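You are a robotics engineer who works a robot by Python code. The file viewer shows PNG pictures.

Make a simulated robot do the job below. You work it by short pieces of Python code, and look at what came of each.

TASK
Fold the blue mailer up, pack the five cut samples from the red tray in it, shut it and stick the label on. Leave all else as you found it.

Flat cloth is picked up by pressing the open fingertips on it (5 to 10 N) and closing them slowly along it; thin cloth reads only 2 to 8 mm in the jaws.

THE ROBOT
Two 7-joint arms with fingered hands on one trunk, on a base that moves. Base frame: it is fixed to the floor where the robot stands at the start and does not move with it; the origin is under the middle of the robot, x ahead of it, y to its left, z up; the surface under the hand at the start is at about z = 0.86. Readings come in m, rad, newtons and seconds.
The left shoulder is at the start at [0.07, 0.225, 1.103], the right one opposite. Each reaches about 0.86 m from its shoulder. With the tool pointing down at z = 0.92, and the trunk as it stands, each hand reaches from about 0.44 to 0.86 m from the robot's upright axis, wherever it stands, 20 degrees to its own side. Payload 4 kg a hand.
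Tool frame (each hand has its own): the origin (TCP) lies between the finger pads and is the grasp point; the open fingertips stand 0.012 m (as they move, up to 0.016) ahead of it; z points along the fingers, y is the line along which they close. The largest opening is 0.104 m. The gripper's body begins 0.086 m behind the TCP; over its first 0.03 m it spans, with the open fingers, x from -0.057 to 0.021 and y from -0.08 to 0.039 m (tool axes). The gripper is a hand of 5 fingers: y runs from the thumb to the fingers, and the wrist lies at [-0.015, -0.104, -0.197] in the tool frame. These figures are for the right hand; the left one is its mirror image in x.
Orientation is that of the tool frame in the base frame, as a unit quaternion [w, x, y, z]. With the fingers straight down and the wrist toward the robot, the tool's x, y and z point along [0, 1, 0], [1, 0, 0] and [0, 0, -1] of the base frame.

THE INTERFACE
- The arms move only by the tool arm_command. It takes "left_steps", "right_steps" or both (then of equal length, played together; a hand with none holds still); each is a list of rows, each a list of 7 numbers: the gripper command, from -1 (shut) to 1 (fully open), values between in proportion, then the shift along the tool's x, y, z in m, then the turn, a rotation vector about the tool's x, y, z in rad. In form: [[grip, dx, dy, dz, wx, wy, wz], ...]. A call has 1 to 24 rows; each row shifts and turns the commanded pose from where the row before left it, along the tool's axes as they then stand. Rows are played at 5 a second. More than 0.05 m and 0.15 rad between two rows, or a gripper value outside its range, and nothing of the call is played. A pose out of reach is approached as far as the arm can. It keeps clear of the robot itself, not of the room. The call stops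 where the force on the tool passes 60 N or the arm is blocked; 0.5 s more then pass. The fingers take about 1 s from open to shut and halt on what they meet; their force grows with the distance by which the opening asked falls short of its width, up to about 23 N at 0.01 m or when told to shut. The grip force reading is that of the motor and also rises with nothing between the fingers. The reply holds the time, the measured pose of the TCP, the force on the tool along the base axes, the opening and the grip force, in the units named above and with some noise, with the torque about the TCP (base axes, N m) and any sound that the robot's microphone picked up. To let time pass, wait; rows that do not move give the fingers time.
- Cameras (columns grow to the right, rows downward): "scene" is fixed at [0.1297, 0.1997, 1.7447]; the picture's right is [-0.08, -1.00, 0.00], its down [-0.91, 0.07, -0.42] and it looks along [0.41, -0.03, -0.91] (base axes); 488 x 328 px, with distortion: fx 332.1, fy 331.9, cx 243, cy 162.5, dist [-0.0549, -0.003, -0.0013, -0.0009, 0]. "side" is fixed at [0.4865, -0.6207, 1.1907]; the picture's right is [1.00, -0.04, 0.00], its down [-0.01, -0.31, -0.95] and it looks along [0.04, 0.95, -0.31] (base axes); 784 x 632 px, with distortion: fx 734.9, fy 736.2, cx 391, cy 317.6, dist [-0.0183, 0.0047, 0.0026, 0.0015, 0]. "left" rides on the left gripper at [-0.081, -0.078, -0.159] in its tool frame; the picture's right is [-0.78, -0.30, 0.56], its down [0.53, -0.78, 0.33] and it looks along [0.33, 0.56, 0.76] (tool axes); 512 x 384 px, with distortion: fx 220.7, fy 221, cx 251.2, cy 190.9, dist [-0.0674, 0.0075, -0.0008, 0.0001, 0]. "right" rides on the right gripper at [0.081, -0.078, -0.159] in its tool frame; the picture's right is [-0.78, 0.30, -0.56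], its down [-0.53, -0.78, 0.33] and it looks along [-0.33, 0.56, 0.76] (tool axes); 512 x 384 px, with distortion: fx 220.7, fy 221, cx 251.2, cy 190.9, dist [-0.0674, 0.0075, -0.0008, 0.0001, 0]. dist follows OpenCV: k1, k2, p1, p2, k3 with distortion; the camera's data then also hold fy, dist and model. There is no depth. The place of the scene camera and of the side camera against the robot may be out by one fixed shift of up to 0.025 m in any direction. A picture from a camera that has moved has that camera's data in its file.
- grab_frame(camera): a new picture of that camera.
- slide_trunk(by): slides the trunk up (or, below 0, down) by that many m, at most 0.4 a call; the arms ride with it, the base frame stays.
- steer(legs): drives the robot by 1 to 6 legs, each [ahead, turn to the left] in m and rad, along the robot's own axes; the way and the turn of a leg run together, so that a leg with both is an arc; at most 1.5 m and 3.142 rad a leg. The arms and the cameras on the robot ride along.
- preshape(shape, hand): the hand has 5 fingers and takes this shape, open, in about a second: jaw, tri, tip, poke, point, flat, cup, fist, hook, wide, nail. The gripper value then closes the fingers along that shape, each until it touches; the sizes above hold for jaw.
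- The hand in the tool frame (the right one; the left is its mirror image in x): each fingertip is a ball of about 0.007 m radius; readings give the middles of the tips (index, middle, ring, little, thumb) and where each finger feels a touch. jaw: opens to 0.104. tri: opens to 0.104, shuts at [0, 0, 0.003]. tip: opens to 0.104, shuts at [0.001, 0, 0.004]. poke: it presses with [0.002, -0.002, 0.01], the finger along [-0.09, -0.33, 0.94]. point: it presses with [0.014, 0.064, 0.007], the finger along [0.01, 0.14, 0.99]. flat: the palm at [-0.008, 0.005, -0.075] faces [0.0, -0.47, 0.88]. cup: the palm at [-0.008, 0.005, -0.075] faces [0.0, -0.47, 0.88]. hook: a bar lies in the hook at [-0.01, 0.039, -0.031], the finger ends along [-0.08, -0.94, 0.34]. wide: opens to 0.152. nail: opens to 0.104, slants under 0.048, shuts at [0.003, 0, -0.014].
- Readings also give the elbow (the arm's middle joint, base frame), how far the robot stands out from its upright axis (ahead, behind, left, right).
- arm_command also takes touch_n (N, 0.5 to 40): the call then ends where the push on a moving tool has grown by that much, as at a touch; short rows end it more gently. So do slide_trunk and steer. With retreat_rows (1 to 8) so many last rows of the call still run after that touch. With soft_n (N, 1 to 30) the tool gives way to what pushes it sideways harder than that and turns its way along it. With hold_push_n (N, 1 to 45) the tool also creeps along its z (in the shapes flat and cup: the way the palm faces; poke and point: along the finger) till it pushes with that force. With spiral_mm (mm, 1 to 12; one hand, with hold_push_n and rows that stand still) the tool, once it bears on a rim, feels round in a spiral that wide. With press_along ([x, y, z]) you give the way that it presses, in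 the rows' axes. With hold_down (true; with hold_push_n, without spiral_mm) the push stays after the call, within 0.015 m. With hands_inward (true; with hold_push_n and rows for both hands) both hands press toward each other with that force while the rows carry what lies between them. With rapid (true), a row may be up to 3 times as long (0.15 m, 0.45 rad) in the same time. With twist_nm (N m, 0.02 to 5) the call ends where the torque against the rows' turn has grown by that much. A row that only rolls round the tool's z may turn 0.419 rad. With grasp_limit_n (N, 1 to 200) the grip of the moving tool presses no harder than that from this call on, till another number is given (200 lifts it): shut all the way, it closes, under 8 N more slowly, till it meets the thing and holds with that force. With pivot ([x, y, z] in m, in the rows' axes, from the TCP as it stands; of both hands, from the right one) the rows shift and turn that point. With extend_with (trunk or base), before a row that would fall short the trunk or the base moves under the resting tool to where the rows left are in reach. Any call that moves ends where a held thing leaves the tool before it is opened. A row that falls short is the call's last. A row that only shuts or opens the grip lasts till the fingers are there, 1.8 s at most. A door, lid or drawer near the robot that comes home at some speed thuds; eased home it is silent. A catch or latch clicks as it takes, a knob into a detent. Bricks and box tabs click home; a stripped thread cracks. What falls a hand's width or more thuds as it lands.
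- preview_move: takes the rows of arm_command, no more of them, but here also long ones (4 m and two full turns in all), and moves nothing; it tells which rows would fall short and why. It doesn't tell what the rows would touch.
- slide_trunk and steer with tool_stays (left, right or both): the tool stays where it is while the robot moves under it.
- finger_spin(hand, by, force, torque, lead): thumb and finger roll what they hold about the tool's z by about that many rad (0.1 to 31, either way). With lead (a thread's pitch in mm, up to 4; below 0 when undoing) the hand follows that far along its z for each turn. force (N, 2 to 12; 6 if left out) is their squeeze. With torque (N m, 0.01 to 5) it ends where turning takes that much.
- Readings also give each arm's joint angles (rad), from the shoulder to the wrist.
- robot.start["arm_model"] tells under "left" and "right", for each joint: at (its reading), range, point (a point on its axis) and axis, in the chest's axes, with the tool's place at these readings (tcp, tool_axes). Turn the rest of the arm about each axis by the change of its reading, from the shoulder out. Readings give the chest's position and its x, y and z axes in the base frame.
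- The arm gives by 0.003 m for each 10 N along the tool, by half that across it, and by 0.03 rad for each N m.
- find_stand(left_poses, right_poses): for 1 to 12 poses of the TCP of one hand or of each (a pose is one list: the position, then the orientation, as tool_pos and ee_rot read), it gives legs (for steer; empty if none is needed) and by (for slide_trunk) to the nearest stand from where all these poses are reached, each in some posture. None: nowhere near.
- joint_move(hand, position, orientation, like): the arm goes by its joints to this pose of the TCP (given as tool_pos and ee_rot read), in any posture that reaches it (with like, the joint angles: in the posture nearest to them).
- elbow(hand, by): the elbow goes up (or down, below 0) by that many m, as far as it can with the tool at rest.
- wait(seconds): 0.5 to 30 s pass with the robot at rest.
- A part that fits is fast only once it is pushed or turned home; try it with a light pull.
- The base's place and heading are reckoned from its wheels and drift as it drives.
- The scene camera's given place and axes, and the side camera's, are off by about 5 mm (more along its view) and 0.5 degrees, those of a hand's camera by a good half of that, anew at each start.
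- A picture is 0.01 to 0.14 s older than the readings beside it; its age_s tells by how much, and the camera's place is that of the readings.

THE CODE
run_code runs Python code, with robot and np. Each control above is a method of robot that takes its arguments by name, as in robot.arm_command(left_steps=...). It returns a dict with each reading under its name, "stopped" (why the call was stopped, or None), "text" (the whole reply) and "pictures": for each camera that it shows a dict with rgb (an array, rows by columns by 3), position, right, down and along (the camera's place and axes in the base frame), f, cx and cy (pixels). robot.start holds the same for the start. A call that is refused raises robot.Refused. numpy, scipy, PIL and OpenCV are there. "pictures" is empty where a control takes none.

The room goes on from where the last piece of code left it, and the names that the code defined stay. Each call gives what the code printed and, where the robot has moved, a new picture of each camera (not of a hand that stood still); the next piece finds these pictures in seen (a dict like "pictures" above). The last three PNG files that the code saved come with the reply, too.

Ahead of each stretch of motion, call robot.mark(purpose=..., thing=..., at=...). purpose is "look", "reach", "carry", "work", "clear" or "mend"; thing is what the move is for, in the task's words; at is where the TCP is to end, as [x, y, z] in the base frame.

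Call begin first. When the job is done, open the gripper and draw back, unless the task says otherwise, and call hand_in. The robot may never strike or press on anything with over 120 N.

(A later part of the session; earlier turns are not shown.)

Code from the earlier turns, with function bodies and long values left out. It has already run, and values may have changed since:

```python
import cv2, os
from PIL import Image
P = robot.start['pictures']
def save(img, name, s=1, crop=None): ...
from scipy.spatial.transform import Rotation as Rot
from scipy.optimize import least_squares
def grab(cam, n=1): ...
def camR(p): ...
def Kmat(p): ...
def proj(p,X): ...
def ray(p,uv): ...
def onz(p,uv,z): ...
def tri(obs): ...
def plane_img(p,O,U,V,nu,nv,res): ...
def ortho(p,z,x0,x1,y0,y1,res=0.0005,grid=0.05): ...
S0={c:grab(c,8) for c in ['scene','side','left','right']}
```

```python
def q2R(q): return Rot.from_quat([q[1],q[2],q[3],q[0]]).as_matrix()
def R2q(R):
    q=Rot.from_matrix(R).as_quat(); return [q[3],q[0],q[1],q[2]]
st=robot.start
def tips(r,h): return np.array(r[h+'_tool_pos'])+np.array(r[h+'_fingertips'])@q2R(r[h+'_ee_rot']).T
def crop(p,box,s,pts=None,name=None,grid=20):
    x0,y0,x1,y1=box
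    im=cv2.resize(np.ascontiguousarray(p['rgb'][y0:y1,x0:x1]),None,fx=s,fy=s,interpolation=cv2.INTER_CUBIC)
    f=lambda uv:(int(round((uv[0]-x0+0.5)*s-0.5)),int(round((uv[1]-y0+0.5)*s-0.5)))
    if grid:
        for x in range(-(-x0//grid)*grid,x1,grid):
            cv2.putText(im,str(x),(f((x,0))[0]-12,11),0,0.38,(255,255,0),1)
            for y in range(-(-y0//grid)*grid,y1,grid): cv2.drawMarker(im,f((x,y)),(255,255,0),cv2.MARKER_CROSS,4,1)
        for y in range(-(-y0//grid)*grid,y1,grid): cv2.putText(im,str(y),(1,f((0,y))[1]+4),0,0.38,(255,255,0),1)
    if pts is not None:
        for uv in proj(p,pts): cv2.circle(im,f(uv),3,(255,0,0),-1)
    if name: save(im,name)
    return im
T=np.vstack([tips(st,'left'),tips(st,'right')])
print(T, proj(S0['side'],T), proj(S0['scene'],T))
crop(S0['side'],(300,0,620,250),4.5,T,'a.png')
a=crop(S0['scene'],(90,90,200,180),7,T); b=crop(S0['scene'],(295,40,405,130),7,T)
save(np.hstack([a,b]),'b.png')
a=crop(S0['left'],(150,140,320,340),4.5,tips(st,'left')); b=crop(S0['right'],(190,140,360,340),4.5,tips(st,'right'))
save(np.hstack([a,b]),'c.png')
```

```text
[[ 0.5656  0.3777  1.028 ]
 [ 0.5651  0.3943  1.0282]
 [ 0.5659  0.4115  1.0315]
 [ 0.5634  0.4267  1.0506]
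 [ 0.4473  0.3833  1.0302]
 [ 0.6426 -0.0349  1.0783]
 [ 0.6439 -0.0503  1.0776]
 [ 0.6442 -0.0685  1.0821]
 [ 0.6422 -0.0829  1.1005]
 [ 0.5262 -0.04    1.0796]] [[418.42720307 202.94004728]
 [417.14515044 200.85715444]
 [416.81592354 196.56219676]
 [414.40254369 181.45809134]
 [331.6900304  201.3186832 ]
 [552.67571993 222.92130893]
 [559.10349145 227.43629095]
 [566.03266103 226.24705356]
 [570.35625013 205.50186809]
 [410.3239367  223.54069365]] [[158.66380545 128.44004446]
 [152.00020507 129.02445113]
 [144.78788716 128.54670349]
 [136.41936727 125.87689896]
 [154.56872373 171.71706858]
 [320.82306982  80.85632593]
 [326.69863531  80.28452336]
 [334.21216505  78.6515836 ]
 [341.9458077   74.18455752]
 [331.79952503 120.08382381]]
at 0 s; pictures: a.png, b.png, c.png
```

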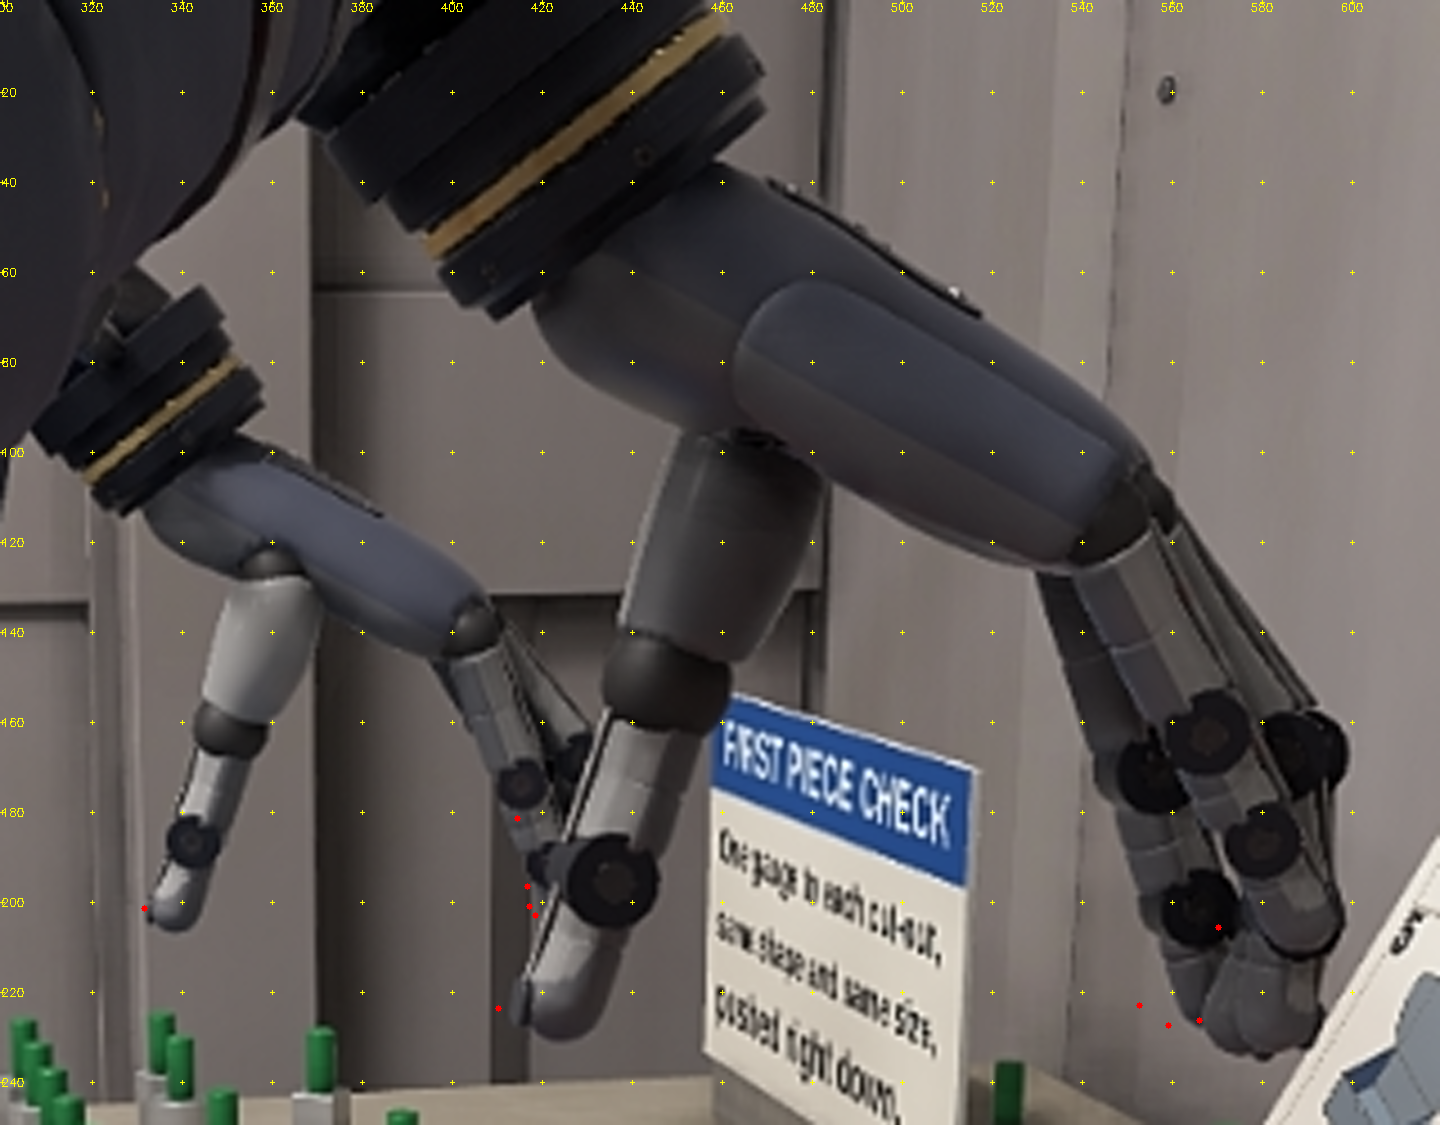

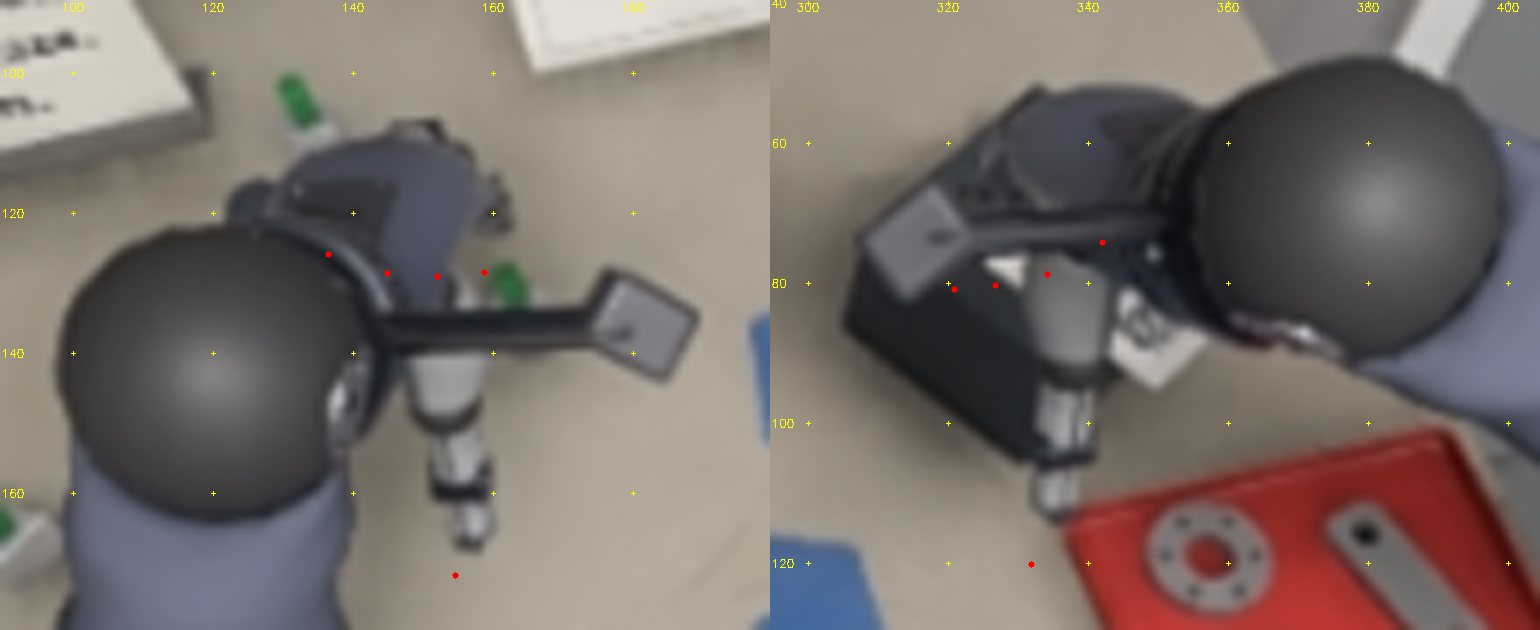

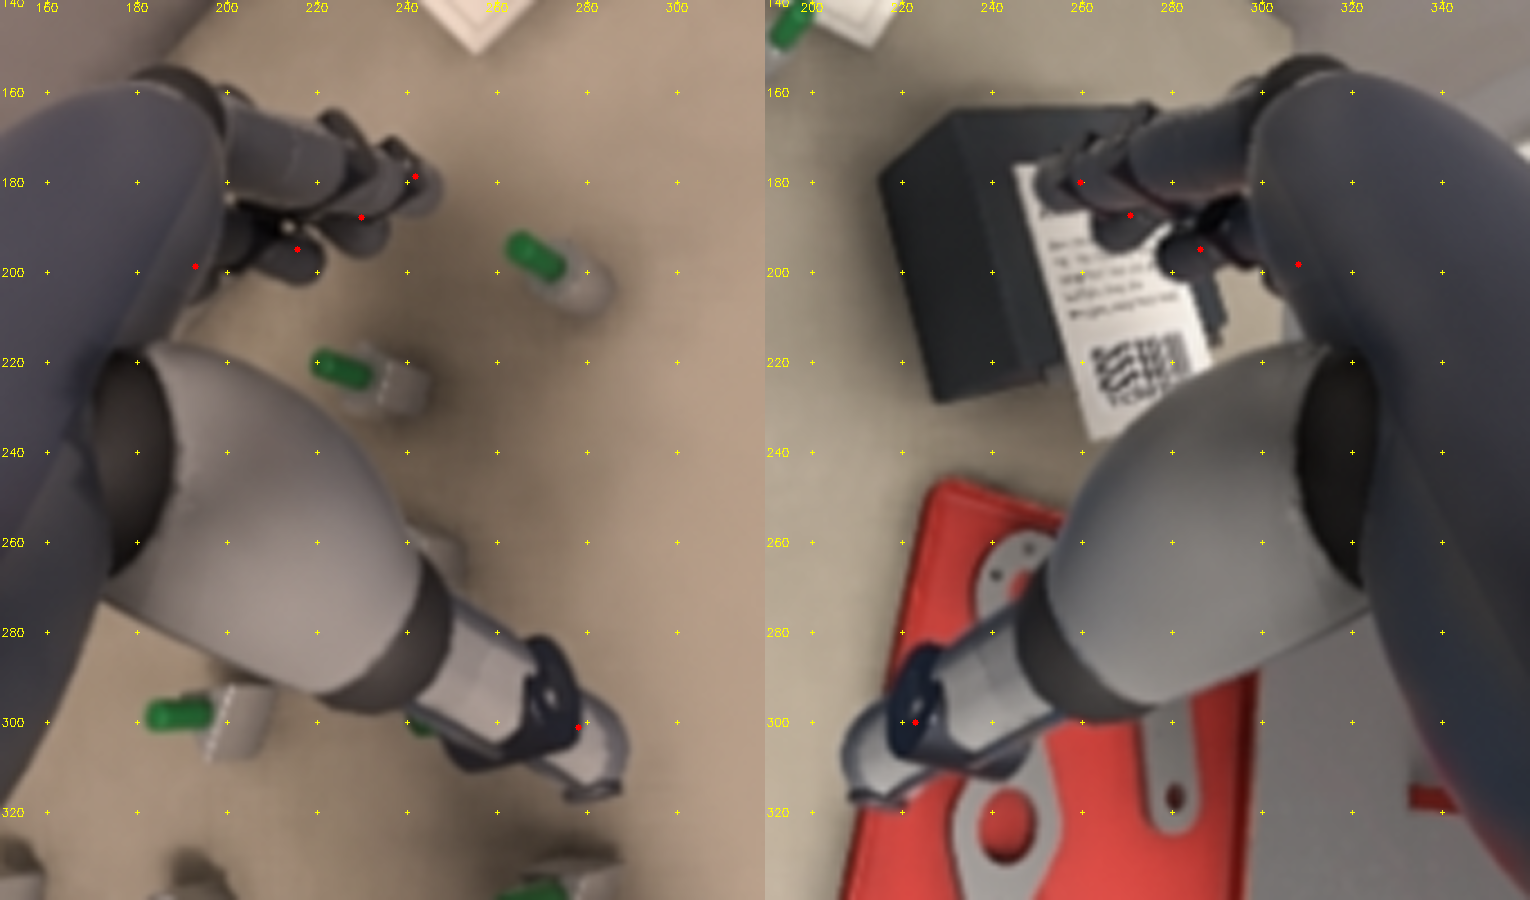

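```python
def o2px(c,uv,z=0.86): return proj(S0[c],[[0.8-uv[1]*0.0006,0.45-uv[0]*0.0006,z]])[0]
F={'scene':dict(A=(347,216),B=(711,178),C=(246,277),D=(821,214),E=(831,304),F=(244,515),G=(874,445),H=(117,634),I=(1023,535),J=(141,872),K=(1047,771),LB=(386,656),LF=(402,793),RB=(761,615),RF=(777,752)),
 'side':dict(A=(325,238),B=(689,202),C=(223,299),D=(799,240),E=(809,332),F=(221,536),G=(852,471),H=(97,653),J=(119,890),K=(1022,795),LB=(364,675),LF=(378,811),RB=(738,636),RF=(753,772)),
 'right':dict(A=(326,269),B=(684,232),D=(796,270),E=(805,358),G=(847,497),I=(994,587)),
 'left':dict(A=(333,260),B=(691,223),C=(232,319),F=(229,554),H=(104,669))}
OBS=[(c,k,o2px(c,uv)) for c in F for k,uv in F[c].items()]
names=sorted({k for _,k,_ in OBS})
rr=[robot.grab_frame(camera='scene') for i in range(6)]
TL=np.mean([tips(r,'left') for r in rr if 'left_fingertips' in r] or [tips(st,'left')],0); TR=np.mean([tips(r,'right') for r in rr if 'right_fingertips' in r] or [tips(st,'right')],0)
print(rr[0].keys()); print(TL,TR)
KN=[('side',TL[4],(338.5,200.5)),('side',TR[4],(424.5,221.5)),('side',TR[3],(587,202.5)),
    ('left',TL[4],(280,303)),('left',TL[1],(229.5,190.5)),('left',TL[2],(214.5,196)),
    ('right',TR[4],(216.5,306.5)),('right',TR[1],(269,188.5)),('right',TR[2],(284,195.5)),
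    ('scene',TL[4],(157,165.3)),('scene',TR[4],(335.3,110.5))]
cams=['scene','side','left','right']
def adj(p,d):
    q=dict(p); R=camR(p)
    q['position']=p['position']+d[:3]@R
    R2=Rot.from_rotvec(d[3:6]).as_matrix()@R
    q['right'],q['down'],q['along']=R2
    return q
def unpack(x):
    D={c:x[6*i:6*i+6] for i,c in enumerate(cams)}; sh=x[24:27]; z=x[27]; PT={k:np.r_[x[28+2*i:30+2*i],z] for i,k in enumerate(names)}
    return D,sh,z,PT
def res(x):
    D,sh,z,PT=unpack(x); C={c:adj(S0[c],D[c]) for c in cams}; r=[]
    for c,k,uv in OBS: r+=list((proj(C[c],PT[k])[0]-uv)/0.4)
    for c,X,uv in KN: r+=list((proj(C[c],X)[0]-uv)/(2.5 if c in('left','right') else 1.0))
    for c in cams:
        d=D[c]
        if c in('scene','side'): r+=list((d[:3]@camR(S0[c])-sh)/0.005)+list(d[3:]/0.007)
        else: r+=list(d[:3]/0.003)+list(d[3:]/0.005)
    r+=list(sh/0.02)+[(z-0.863)/0.01]
    return np.array(r)
x0=np.r_[np.zeros(27),0.863,np.concatenate([onz(S0['side' if k in F['side'] else 'right'],[uv for c,kk,uv in OBS if kk==k and c==('side' if k in F['side'] else 'right')][0],0.86)[0][:2] for k in names])]
sol=least_squares(res,x0,x_scale=0.01); D,sh,zb,PT=unpack(sol.x)
np.set_printoptions(precision=4,suppress=True,linewidth=170)
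print(D,sh,zb); print(np.round(sol.fun,1)); 
print(np.sqrt(np.diag(np.linalg.inv(sol.jac.T@sol.jac)))[24:32])
for k in names: print(k,PT[k])
CAL=dict(D)
```

```text
dict_keys(['stopped', 'text', 'taken', 'pictures'])
[[0.5656 0.3777 1.028 ]
 [0.5651 0.3943 1.0282]
 [0.5659 0.4115 1.0315]
 [0.5634 0.4267 1.0506]
 [0.4473 0.3833 1.0302]] [[ 0.6426 -0.0349  1.0783]
 [ 0.6439 -0.0503  1.0776]
 [ 0.6442 -0.0685  1.0821]
 [ 0.6422 -0.0829  1.1005]
 [ 0.5262 -0.04    1.0796]]
{'scene': array([-0.0076,  0.0133,  0.0048,  0.0084,  0.0004, -0.0072]), 'side': array([-0.0106,  0.0004,  0.0082,  0.0001, -0.0002, -0.0013]), 'left': array([-0.0002, -0.0014, -0.0002,  0.0001, -0.0006, -0.0012]), 'right': array([ 0.0028, -0.0015,  0.004 , -0.0003, -0.0038, -0.0037])} [-0.0096  0.0079 -0.0062] 0.8615905598855977
[-0.1  0.2 -0.5 -0.6 -0.5  0.4  0.6  0.1  0.5  0.8 -0.3  0.8  0.5  0.5  0.3  0.3  0.2  0.6  0.2  0.3 -0.2  0.2  0.  -0.3 -0.4 -0.7 -0.1 -0.8 -0.4 -1.  -0.4  0.4 -0.3
 -0.6  0.3  0.4 -0.3  0.4  0.9 -0.2  0.   0.3  0.3 -0.5  0.5 -0.5  0.2 -0.2  0.   0.1 -0.2 -0.1 -0.3  0.3 -0.2 -0.  -0.3  0.1  0.2 -0.2  0.9  0.1 -0.2 -0.9 -0.8  0.9
  0.1  0.4 -0.  -0.3 -0.3 -0.2  0.1  0.1  0.2  0.2 -0.1 -0.3  0.1  0.2  0.2 -0.5 -0.7  0.   0.3  0.4 -0.7 -0.1  0.2 -0.5  0.5  0.1  0.6 -0.6 -0.5  0.1 -0.3  0.4  0.4
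 -1.4  0.1  0.1  0.   0.1 -0.7  1.2  0.1 -1.  -0.1  0.   0.7  0.  -0.  -0.2 -0.1 -0.5 -0.1  0.  -0.1 -0.2  0.9 -0.5  1.3 -0.1 -0.8 -0.7 -0.5  0.4 -0.3 -0.1]
[0.004  0.0042 0.0038 0.001  0.0009 0.0012 0.0008 0.0011]
A [0.6443 0.2496 0.8616]
B [0.6658 0.0355 0.8616]
C [0.6087 0.31   0.8616]
D [ 0.6431 -0.0303  0.8616]
E [ 0.5892 -0.0356  0.8616]
F [0.4684 0.3119 0.8616]
G [ 0.5068 -0.0607  0.8616]
H [0.3994 0.3868 0.8616]
I [ 0.4531 -0.1478  0.8616]
J [0.2589 0.3739 0.8616]
K [ 0.3148 -0.1612  0.8616]
LB [0.386  0.2282 0.8616]
LF [0.3055 0.2197 0.8616]
RB [0.409  0.0067 0.8616]
RF [ 0.3284 -0.002   0.8616]
at 0 s; pictures: none, as the robot has not moved
```

```python
def cal(p,c): return adj(p,CAL[c])
def G(c,n=1): return cal(grab(c,n),c)
C0={c:cal(S0[c],c) for c in cams}
ZT=0.8586
BOX=dict(o=np.array([0.3572,0.1132,ZT]),yaw=np.radians(5.85))
def Rz(a): return Rot.from_rotvec([0,0,a]).as_matrix()
def b2w(P,B=None):
    B=B or BOX; return np.asarray(P,float)@Rz(B['yaw']).T+B['o']
def w2b(P,B=None):
    B=B or BOX; return (np.asarray(P,float)-B['o'])@Rz(B['yaw'])
def bortho(p,w,u0,u1,v0,v1,res=0.0005,grid=0.02,B=None):
    B=B or BOX; R=Rz(B['yaw'])
    im=plane_img(p,b2w([u1,v1,w],B),-R[:,1],-R[:,0],int((v1-v0)/res),int((u1-u0)/res),res)
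    if grid:
        for x in np.arange(np.ceil(u0/grid)*grid,u1,grid):
            v=int(round((u1-x)/res)); cv2.putText(im,'%d'%round(x*1000),(2,v+4),0,0.38,(255,255,0),1)
            for y in np.arange(np.ceil(v0/grid)*grid,v1,grid):
                u=int(round((v1-y)/res)); cv2.drawMarker(im,(u,v),(255,255,0),cv2.MARKER_CROSS,4,1)
        for y in np.arange(np.ceil(v0/grid)*grid,v1,grid):
            u=int(round((v1-y)/res)); cv2.putText(im,'%d'%round(y*1000),(u-12,12),0,0.38,(255,255,0),1)
    return im
save(bortho(C0['side'],0.003,-0.17,0.39,-0.30,0.30,0.0004),'a.png')
save(bortho(C0['scene'],0.003,-0.25,0.55,-0.55,0.55,0.0008,0.05),'b.png')
# board corners
bl,_=tri([(C0['side'],(545,311)),(C0['scene'],(165.8,99.8)),(C0['left'],(255.2,151.2))]); print(bl,_)
br,_=tri([(C0['right'],(213,149.8)),(C0['scene'],(292.6,72.8))]); print(br,_)
tl,_=tri([(C0['side'],(655,126.5)),(C0['left'],(133,31))]); print(tl,_)
U=(br-bl); Wb=np.linalg.norm(U); U/=Wb; V=bl-tl; V-=U*(V@U); Hb=np.linalg.norm(V); V/=Hb
ims=[plane_img(C0[c],bl-V*Hb-U*0.0,U,V,int(Wb/0.0005),int(Hb/0.0005),0.0005) for c in ['side','right','left','scene']]
save(np.vstack([np.hstack(ims[:2]),np.hstack(ims[2:])]),'c.png'); print(Wb,Hb)
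```

```text
[0.7455 0.4036 0.8628] [0.0011 0.0002 0.0011]
[ 0.8137 -0.0092  0.8687] [0.0012 0.0012]
[0.8898 0.4282 1.1235] [0.0004 0.0004]
0.4184655135586087 0.29897265933680617
at 0 s; pictures: a.png, b.png, c.png
```

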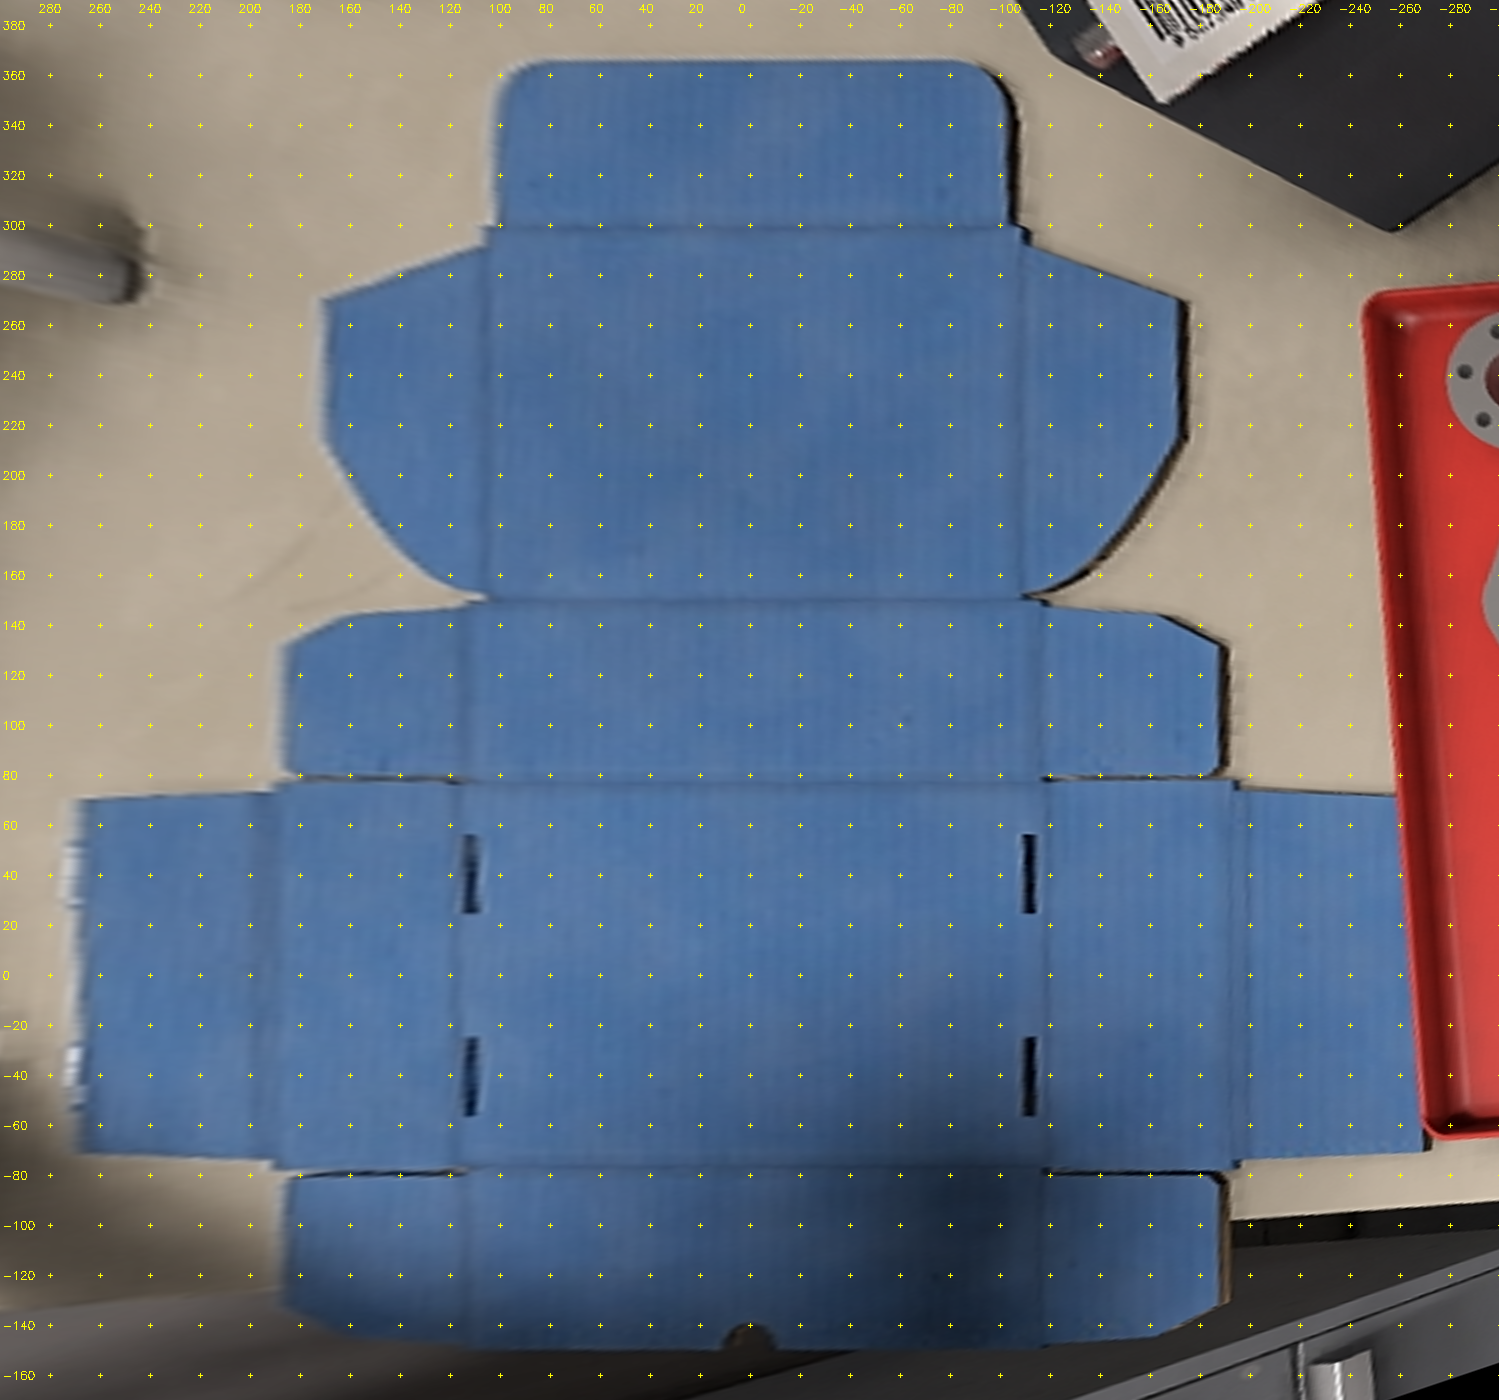

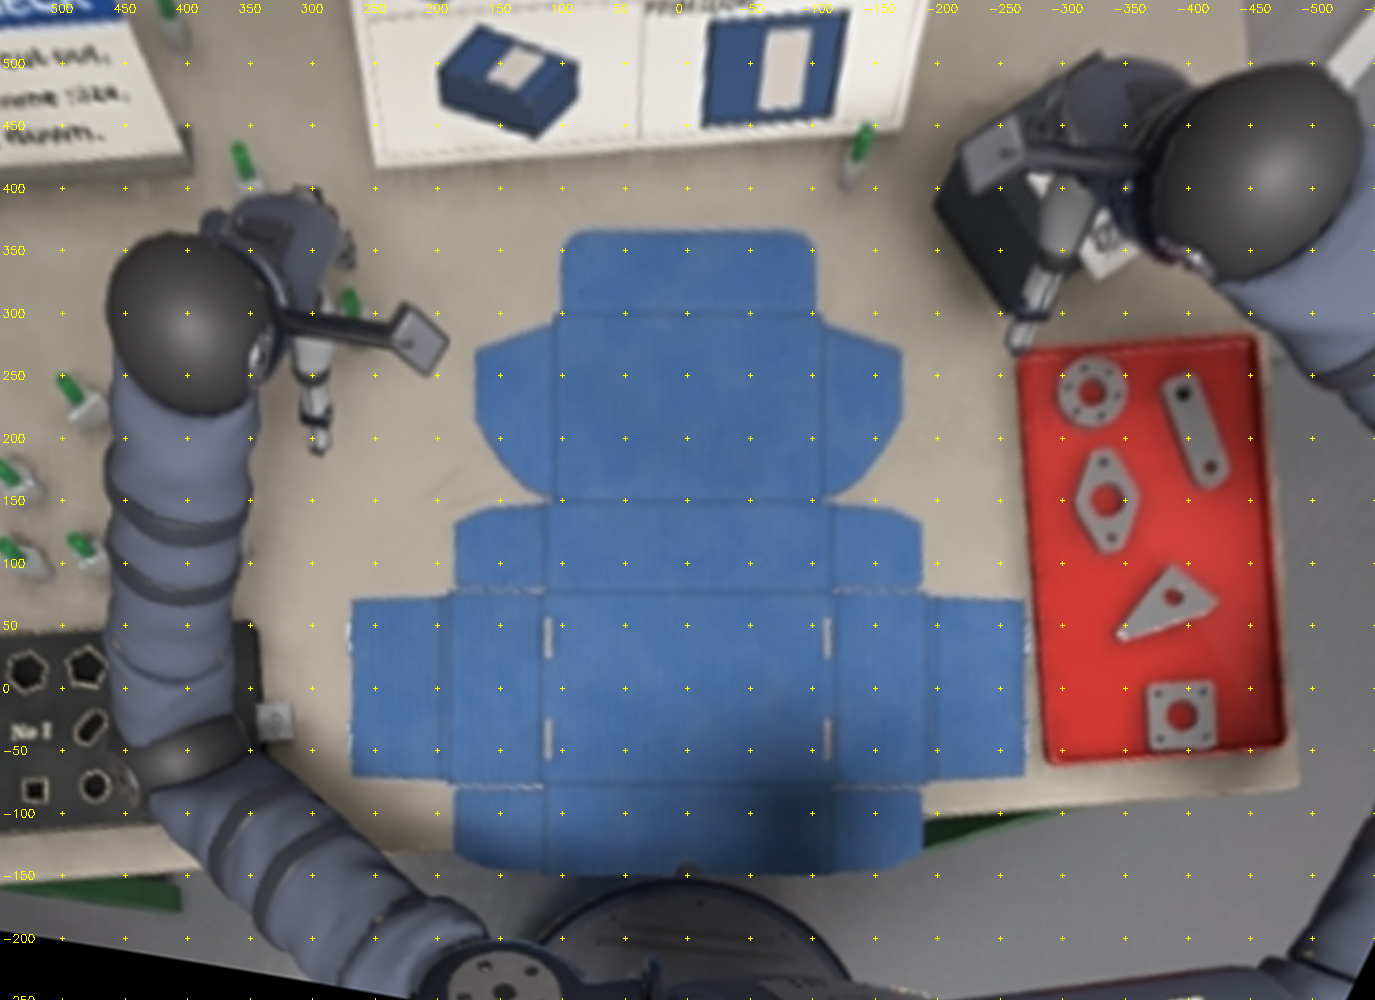

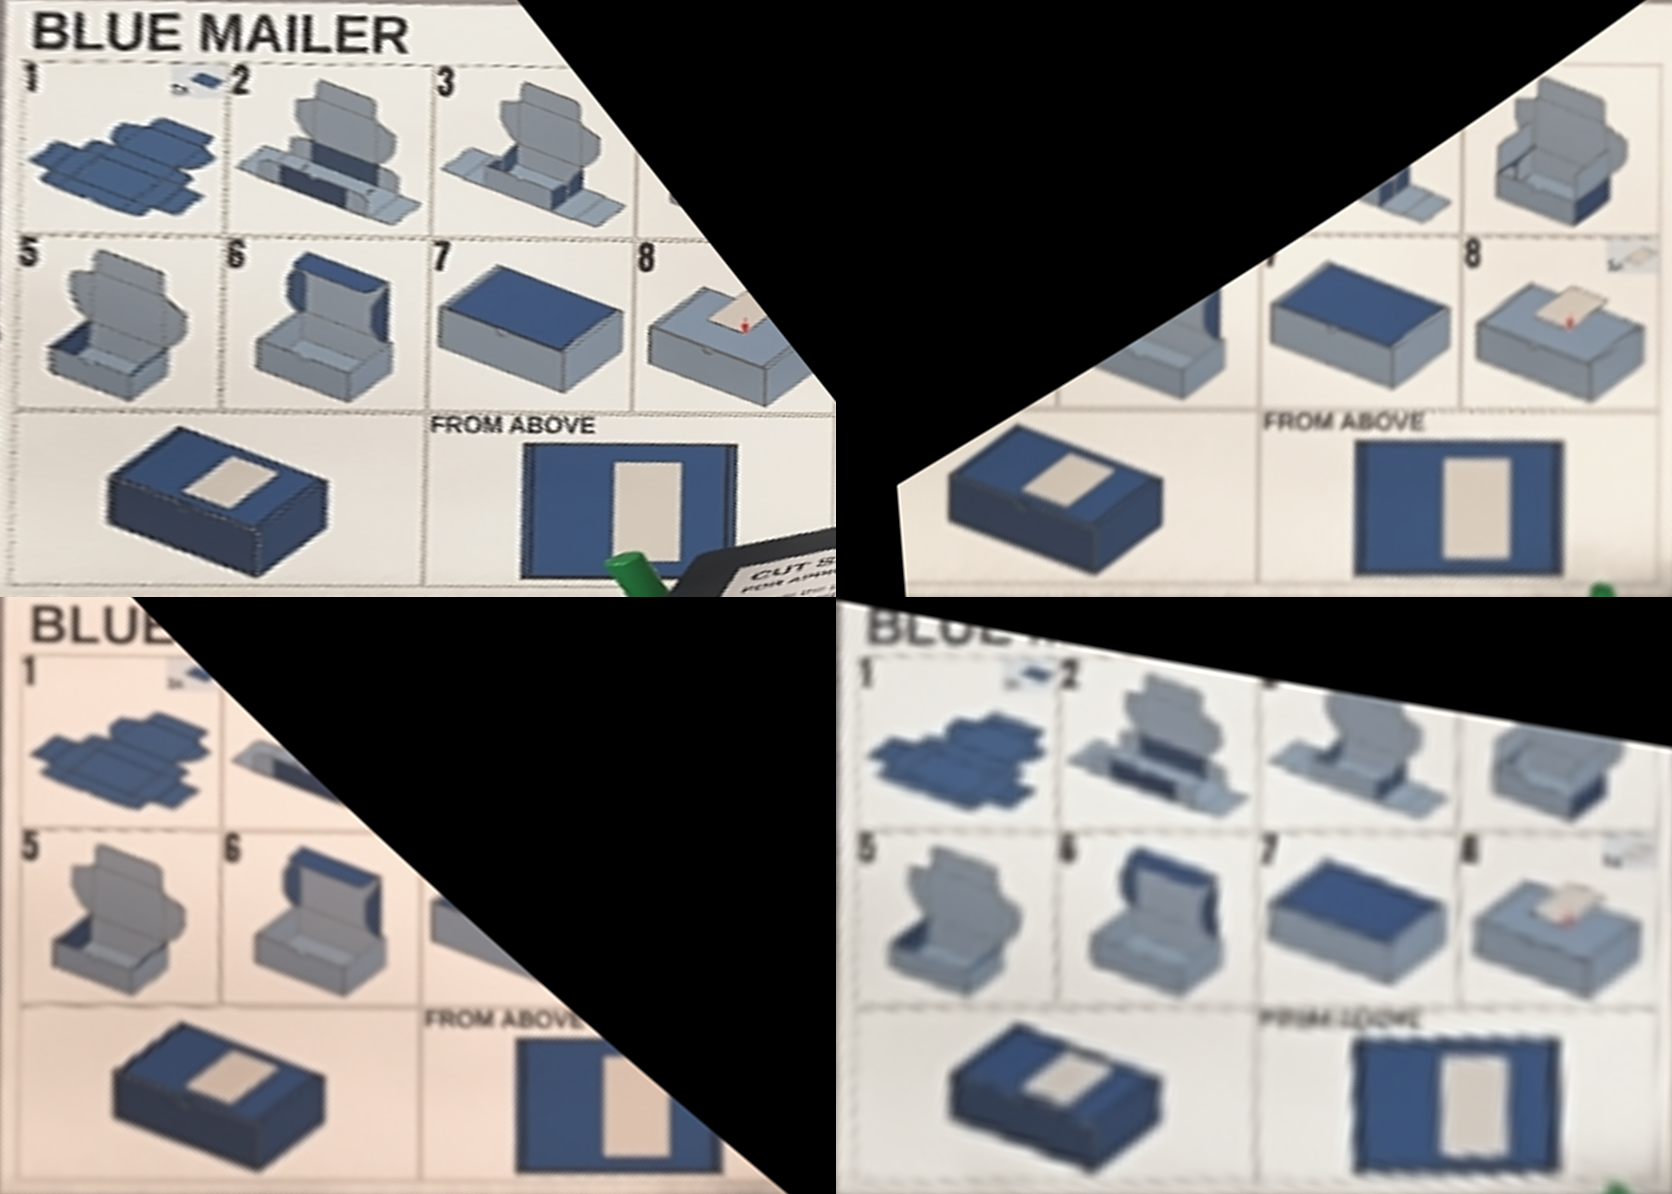

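```python
AM=st['arm_model']
def rotm(ax,a):
    ax=np.asarray(ax,float); ax=ax/np.linalg.norm(ax); K=np.array([[0,-ax[2],ax[1]],[ax[2],0,-ax[0]],[-ax[1],ax[0],0]])
    return np.eye(3)+np.sin(a)*K+(1-np.cos(a))*K@K
def fk(h,q):
    m=AM[h]; R=np.eye(3); t=np.zeros(3); pts=[]; axs=[]
    for i in range(7):
        p=np.array(m['point'][i]); a=np.array(m['axis'][i])
        pts.append(R@p+t); axs.append(R@a)
        Ri=rotm(a,q[i]-m['at'][i]); t=t+R@(p-Ri@p); R=R@Ri
    return R@np.array(m['tcp'])+t, R@np.array(m['tool_axes']).T, np.array(pts), np.array(axs)
def ik(h,p,R,q0,it=60,null=0.1):
    q=np.array(q0,float); lo,hi=np.array(AM[h]['range']).T; mid=(lo+hi)/2; half=(hi-lo)/2
    for k in range(it):
        pp,RR,pts,axs=fk(h,q)
        e=np.r_[p-pp,0.3*Rot.from_matrix(R@RR.T).as_rotvec()]
        J=np.vstack([np.cross(axs,pp-pts).T,0.3*axs.T])
        Jp=J.T@np.linalg.inv(J@J.T+1e-4*np.eye(6))
        dq=Jp@e
        if k<it-10:
            g=-((q-mid)/half)**7; dq+=null*(np.eye(7)-Jp@J)@g
        dq*=min(1,0.3/max(1e-9,np.abs(dq).max()))
        q=np.clip(q+dq,lo+0.02,hi-0.02)
    pp,RR,pts,axs=fk(h,q)
    return q,np.linalg.norm(p-pp)+0.3*Rot.from_matrix(R@RR.T).magnitude(),pts
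RD=np.array([[0,1,0],[1,0,0],[0,0,-1.]])
def ori(psi,th=0,roll=0):
    "tool orientation in the box frame: y heads psi deg from +u, pitched forward th deg, then rolled about the level heading"
    return Rz(np.radians(psi))@rotm([1,0,0],np.radians(roll))@rotm([0,1,0],-np.radians(th))@RD
TH=np.array([0,-0.059,0.002])
def at(pt,R,off=np.zeros(3)): return (np.asarray(pt,float)-R@off,R)
cand={'right':[at([-.15,-.04,-.01],ori(25,45),TH),at([-.035,-.04,.05],ori(25,20),TH),at([.2,-.165,.007],ori(90,10),TH),at([.2,-.165,.007],ori(90,55),TH),
   at([.02,-.15,.12],ori(90,55,-50),TH),at([0,-.28,.007],ori(90,10),TH),at([0,-.27,.007],ori(90,50),TH),at([0,-.115,.03],ori(90,0)),at([0,-.06,0.01],ori(70,10)),
   at([-.09,-.17,.04],ori(0,0)),at([-.04,-.08,.04],ori(100,0)),at([.09,-.17,.04],ori(120,0)),at([.24,-.32,.01],ori(0,0)),at([0,-.39,.01],ori(0,0)),at([0,0,.01],ori(30,0)),at([.1,0,.36],ori(20,60))],
 'left':[at([0.02,.06,0.01],ori(-70,10)),at([0,.28,.007],ori(-90,10),TH),at([0,.27,.007],ori(-90,50),TH),at([0,.115,.03],ori(-90,0)),at([-.09,.17,.04],ori(0,0)),at([-.04,.08,.04],ori(-100,0)),at([.09,.17,.04],ori(-120,0))]}
def evalstand(x,y,hd,zc,verbose=False):
    out={}
    for h in cand:
        q=np.array([0.6,0.8,-0.3,1.6,0.9 if h=='left' else -0.9,-1.2 if h=='left' else 1.2,0.3 if h=='left' else -0.3]); l=[]
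        if h=='right': q[2]=0.3
        lo,hi=np.array(AM[h]['range']).T
        for p,R in cand[h]:
            pw=Rz(-hd)@(b2w(p)-[x,y,zc]); Rw=Rz(BOX['yaw']-hd)@R
            best=None
            for q0 in ([np.array(AM[h]['at'])]):
                qq,e,pts=ik(h,pw,Rw,q0,80,0.2); mg=np.min(np.minimum(qq-lo,hi-qq))
                best=(mg if e<0.002 else -e,qq,pts[3][2]+zc)
            l.append(round(best[0],2))
            if verbose: print(h,np.round(p,2),np.round(best[1],2),round(best[0],2),round(best[2],2))
        out[h]=l
    return out
for x in [0,-0.1,-0.2]:
    for zc in [1.1,1.25,1.35]:
        print(x,zc,{k:[float(a) for a in v] for k,v in evalstand(x,0,0.0,zc).items()})
```

```text
0 1.1 {'right': [-0.16, 0.16, -0.37, -0.52, 0.03, -0.27, -0.37, -0.13, 0.27, -0.16, -0.14, -0.42, 0.77, -0.01, 0.37, 0.21], 'left': [0.12, 0.46, 0.28, 0.22, -0.37, 0.12, 0.39]}
0 1.25 {'right': [-0.22, -0.02, -0.5, 0.33, -0.12, -0.39, 0.07, -0.15, 0.33, -0.02, -0.17, -0.52, 0.49, 0.06, 0.21, 0.03], 'left': [0.35, 0.64, 0.27, 0.37, -0.17, 0.26, 0.52]}
0 1.35 {'right': [-0.21, -0.06, -0.66, -0.04, -0.18, -0.47, 0.12, 0.04, 0.21, -0.01, 0.04, -0.61, 0.33, -0.03, -0.01, -0.05], 'left': [0.62, 0.69, 0.21, 0.59, 0.11, 0.48, 0.57]}
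-0.1 1.1 {'right': [-0.06, 0.31, -0.54, -0.65, 0.08, -0.34, -0.41, -0.24, -0.02, 0.05, -0.24, -0.6, 0.55, 0.35, 0.58, 0.05], 'left': [0.47, 0.55, 0.28, 0.57, -0.14, 0.47, 0.34]}
-0.1 1.25 {'right': [-0.15, -0.05, -0.63, -0.78, -0.07, -0.45, -0.61, -0.3, 0.33, 0.18, -0.31, -0.72, 0.61, 0.28, 0.34, -0.05], 'left': [0.66, 0.62, 0.24, 0.7, -0.01, 0.59, 0.44]}
-0.1 1.35 {'right': [-0.21, -0.1, -0.7, -0.12, -0.12, -0.55, 0.21, -0.38, 0.36, -0.02, -0.38, -0.78, 0.41, 0.09, 0.15, -0.06], 'left': [0.91, 0.64, 0.11, 0.75, 0.27, 0.73, 0.47]}
-0.2 1.1 {'right': [-0.07, 0.38, -0.63, -0.73, 0.14, -0.44, -0.55, -0.35, -0.18, 0.36, -0.35, -0.71, -0.09, 0.67, 0.55, -0.03], 'left': [0.72, 0.47, 0.22, 0.57, 0.15, 0.56, 0.13]}
-0.2 1.25 {'right': [-0.16, -0.02, -0.68, -0.83, -0.02, -0.58, -0.71, -0.43, -0.28, 0.29, -0.44, -0.8, -0.12, 0.51, 0.49, -0.08], 'left': [0.83, 0.54, 0.06, 0.65, 0.29, 0.64, -0.02]}
-0.2 1.35 {'right': [-0.25, -0.12, -0.75, -0.93, -0.06, -0.7, -0.82, -0.61, -0.41, 0.09, -0.55, -0.78, -0.1, 0.34, 0.41, -0.13], 'left': [0.82, 0.56, -0.05, 0.7, 0.51, 0.68, -0.05]}
at 0 s; pictures: none, as the robot has not moved
```

```python
qL=np.array(AM['left']['at'])
print(fk('right',qL)[:2], fk('left',qL)[:2])
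print(fk('left',np.zeros(7)))
print(fk('right',np.zeros(7)))
def evalstand(x,y,hd,zc,verbose=False,q0=np.array([0.7,0.8,-0.3,1.6,0.9,-1.2,0.3])):
    out={}
    for h in cand:
        l=[]; lo,hi=np.array(AM[h]['range']).T
        for p,R in cand[h]:
            pw=Rz(-hd)@(b2w(p)-[x,y,zc]); Rw=Rz(BOX['yaw']-hd)@R
            qq,e,pts=ik(h,pw,Rw,q0,80,0.2); mg=np.min(np.minimum(qq-lo,hi-qq)); mg=mg if e<0.002 else -e
            l.append(round(mg,2))
            if verbose: print(h,np.round(p,2),np.round(qq,2),round(mg,2),round(pts[3][2]+zc,2))
        out[h]=l
    return out
for x in [0,-0.1,-0.2]:
    for zc in [1.1,1.25,1.35]:
        print(x,zc,{k:[float(a) for a in v] for k,v in evalstand(x,0,0.0,zc).items()})
evalstand(-0.1,0,0,1.28,True)
```

```text
(array([ 0.5051, -0.384 , -0.0718]), array([[ 0.0001,  1.    ,  0.0002],
       [ 1.    , -0.0001, -0.0002],
       [-0.0002,  0.0002, -1.    ]])) (array([ 0.5053,  0.3836, -0.0716]), array([[ 0.    ,  1.    ,  0.0002],
       [ 1.    ,  0.    ,  0.0002],
       [ 0.0002,  0.0002, -1.    ]]))
(array([ 0.0346,  0.2099, -0.8601]), array([[ 0.0003,  0.7987, -0.6017],
       [ 1.    , -0.0002,  0.0001],
       [-0.    , -0.6017, -0.7987]]), array([[ 0.0698,  0.1549,  0.0001],
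       [ 0.0698,  0.2249,  0.0001],
       [ 0.0698,  0.2249, -0.0988],
       [ 0.0899,  0.2249, -0.3298],
       [ 0.0698,  0.2249, -0.429 ],
       [ 0.0698,  0.2249, -0.6398],
       [ 0.0699,  0.2249, -0.6947]]), array([[ 0.    , -1.    , -0.0001],
       [ 1.    , -0.    ,  0.0002],
       [-0.0002, -0.0001,  1.    ],
       [-0.0002, -1.    , -0.    ],
       [-0.0001, -0.0001,  1.    ],
       [-0.0002, -1.    , -0.    ],
       [-0.0001, -0.    ,  1.    ]]))
(array([ 0.0345, -0.2101, -0.8603]), array([[-0.0001,  0.7987, -0.6018],
       [ 1.    ,  0.0002,  0.    ],
       [ 0.0001, -0.6018, -0.7987]]), array([[ 0.0698, -0.1551,  0.0001],
       [ 0.0697, -0.2251,  0.0001],
       [ 0.0697, -0.2251, -0.0989],
       [ 0.0898, -0.2251, -0.3299],
       [ 0.0699, -0.2251, -0.4291],
       [ 0.0698, -0.2251, -0.6399],
       [ 0.0698, -0.225 , -0.6949]]), array([[ 0.    , -1.    , -0.0001],
       [-1.    ,  0.    , -0.0001],
       [ 0.0002,  0.    , -1.    ],
       [-0.    , -1.    , -0.    ],
       [ 0.0001,  0.0001, -1.    ],
       [-0.    , -1.    , -0.0001],
       [ 0.0001,  0.0002, -1.    ]]))
0 1.1 {'right': [-0.03, 0.16, 0.68, 0.58, 0.22, 0.37, 0.56, 0.39, 0.27, -0.16, 0.36, 0.52, 0.61, -0.01, 0.37, 0.33], 'left': [0.12, 0.46, 0.28, 0.22, -0.37, 0.12, 0.4]}
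0 1.25 {'right': [0.23, 0.32, 0.61, 0.46, 0.44, 0.56, 0.55, 0.53, 0.48, -0.02, 0.48, 0.61, 0.82, 0.22, 0.52, 0.24], 'left': [0.35, 0.64, 0.27, 0.37, -0.17, 0.26, 0.53]}
0 1.35 {'right': [0.37, 0.55, 0.47, -0.03, 0.62, 0.8, 0.49, 0.74, 0.73, 0.25, 0.69, 0.65, 0.78, 0.48, 0.53, 0.33], 'left': [0.62, 0.78, 0.21, 0.59, 0.11, 0.48, 0.6]}
-0.1 1.1 {'right': [0.05, 0.41, 0.27, -0.02, 0.58, 0.66, 0.51, 0.69, 0.61, 0.05, 0.69, 0.4, 0.72, 0.35, 0.59, 0.52], 'left': [0.47, 0.56, 0.28, 0.57, -0.14, 0.47, 0.34]}
-0.1 1.25 {'right': [0.43, 0.55, -0.03, -0.07, 0.65, 0.74, 0.46, 0.78, 0.76, 0.2, 0.75, 0.49, 0.69, 0.52, 0.53, 0.51], 'left': [0.66, 0.66, 0.24, 0.71, -0.01, 0.59, 0.45]}
-0.1 1.35 {'right': [0.33, 0.57, -0.07, -0.12, 0.56, 0.8, 0.38, 0.75, 0.71, 0.43, 0.73, 0.45, 0.54, 0.75, 0.49, 0.5], 'left': [0.91, 0.69, 0.11, 0.86, 0.27, 0.79, 0.49]}
-0.2 1.1 {'right': [0.24, 0.6, -0.11, -0.12, 0.62, 0.57, 0.41, 0.63, 0.7, 0.37, 0.62, -0.04, -0.02, 0.66, 0.52, 0.5], 'left': [0.78, 0.48, 0.22, 0.58, 0.15, 0.57, 0.13]}
-0.2 1.25 {'right': [0.53, 0.56, -0.14, -0.16, 0.55, 0.65, 0.29, 0.65, 0.64, 0.46, 0.65, -0.06, -0.05, 0.88, 0.47, 0.49], 'left': [0.94, 0.57, 0.06, 0.69, 0.29, 0.67, -0.02]}
-0.2 1.35 {'right': [0.36, 0.52, -0.18, -0.21, 0.47, 0.66, -0.04, 0.54, 0.55, 0.69, 0.55, -0.09, -0.14, 0.97, 0.4, 0.45], 'left': [0.91, 0.59, -0.05, 0.77, 0.51, 0.74, -0.05]}
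right [-0.11 -0.02  0.03] [-0.51  0.05 -0.66  1.98 -0.89 -0.14  0.63] 0.45 0.98
right [ 0.01 -0.02  0.07] [ 0.43  0.19 -1.04  1.9  -0.09 -1.12  0.66] 0.59 0.99
right [ 0.2  -0.11  0.02] [ 1.19 -0.17 -0.77  0.05  1.54 -1.26 -1.75] -0.04 1.17
right [ 0.2  -0.13  0.06] [ 0.92  0.05 -0.34  0.35  1.91 -1.56 -1.89] -0.09 1.1
right [-0.02 -0.12  0.15] [ 0.26  0.29 -0.29  1.66  1.9  -1.39 -2.18] 0.62 0.98
right [ 0.   -0.22  0.02] [ 0.61  0.6  -0.79  1.51  1.58 -1.25 -1.21] 0.76 1.06
right [ 0.   -0.23  0.05] [ 0.43  0.43 -0.35  1.13  2.05 -1.56 -1.69] 0.45 1.01
right [ 0.   -0.12  0.03] [ 0.78  0.41 -1.05  1.56  1.31 -1.21 -0.81] 0.8 1.07
right [ 0.   -0.06  0.01] [ 0.56  0.35 -0.95  1.65  1.01 -0.96 -0.49] 0.75 1.02
right [-0.09 -0.17  0.04] [ 0.19  0.41 -0.88  2.25 -0.07 -1.61  0.86] 0.26 0.98
right [-0.04 -0.08  0.04] [ 0.82  0.38 -1.14  1.64  1.35 -1.24 -0.84] 0.77 1.07
right [ 0.09 -0.17  0.04] [ 1.13  0.19 -1.22  0.8   1.73 -1.51 -1.7 ] 0.5 1.15
right [ 0.24 -0.32  0.01] [ 0.89  0.26 -0.73  0.88  0.52 -0.92  0.3 ] 0.66 1.09
right [ 0.   -0.39  0.01] [ 0.18  0.82 -0.47  1.94  0.49 -1.09  0.55] 0.58 1.05
right [0.   0.   0.01] [ 0.63  0.12 -1.19  1.66  0.26 -1.25  0.64] 0.52 1.02
right [0.1  0.   0.36] [ 0.8   0.1  -1.01  2.   -0.41 -1.03  0.92] 0.51 1.06
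left [0.02 0.06 0.01] [ 0.27  0.78 -0.54  1.78  1.33 -0.94 -0.76] 0.73 1.05
left [0.   0.22 0.02] [ 0.21  0.97 -0.33  1.5   1.81 -1.34 -1.49] 0.67 1.1
left [0.   0.23 0.05] [ 0.27  0.76 -0.13  0.95  2.25 -1.79 -1.85] 0.22 1.05
left [0.   0.12 0.03] [ 0.44  0.9  -0.65  1.75  1.51 -1.22 -1.03] 0.76 1.09
left [-0.09  0.17  0.04] [-0.32  1.03 -0.33  2.44  0.18 -1.23  1.06] 0.08 1.11
left [-0.04  0.08  0.04] [ 0.48  0.9  -0.74  1.87  1.52 -1.25 -1.04] 0.64 1.1
left [0.09 0.17 0.04] [ 1.01  0.76 -1.13  1.08  1.84 -1.54 -1.8 ] 0.47 1.15
at 0 s; pictures: none, as the robot has not moved
```

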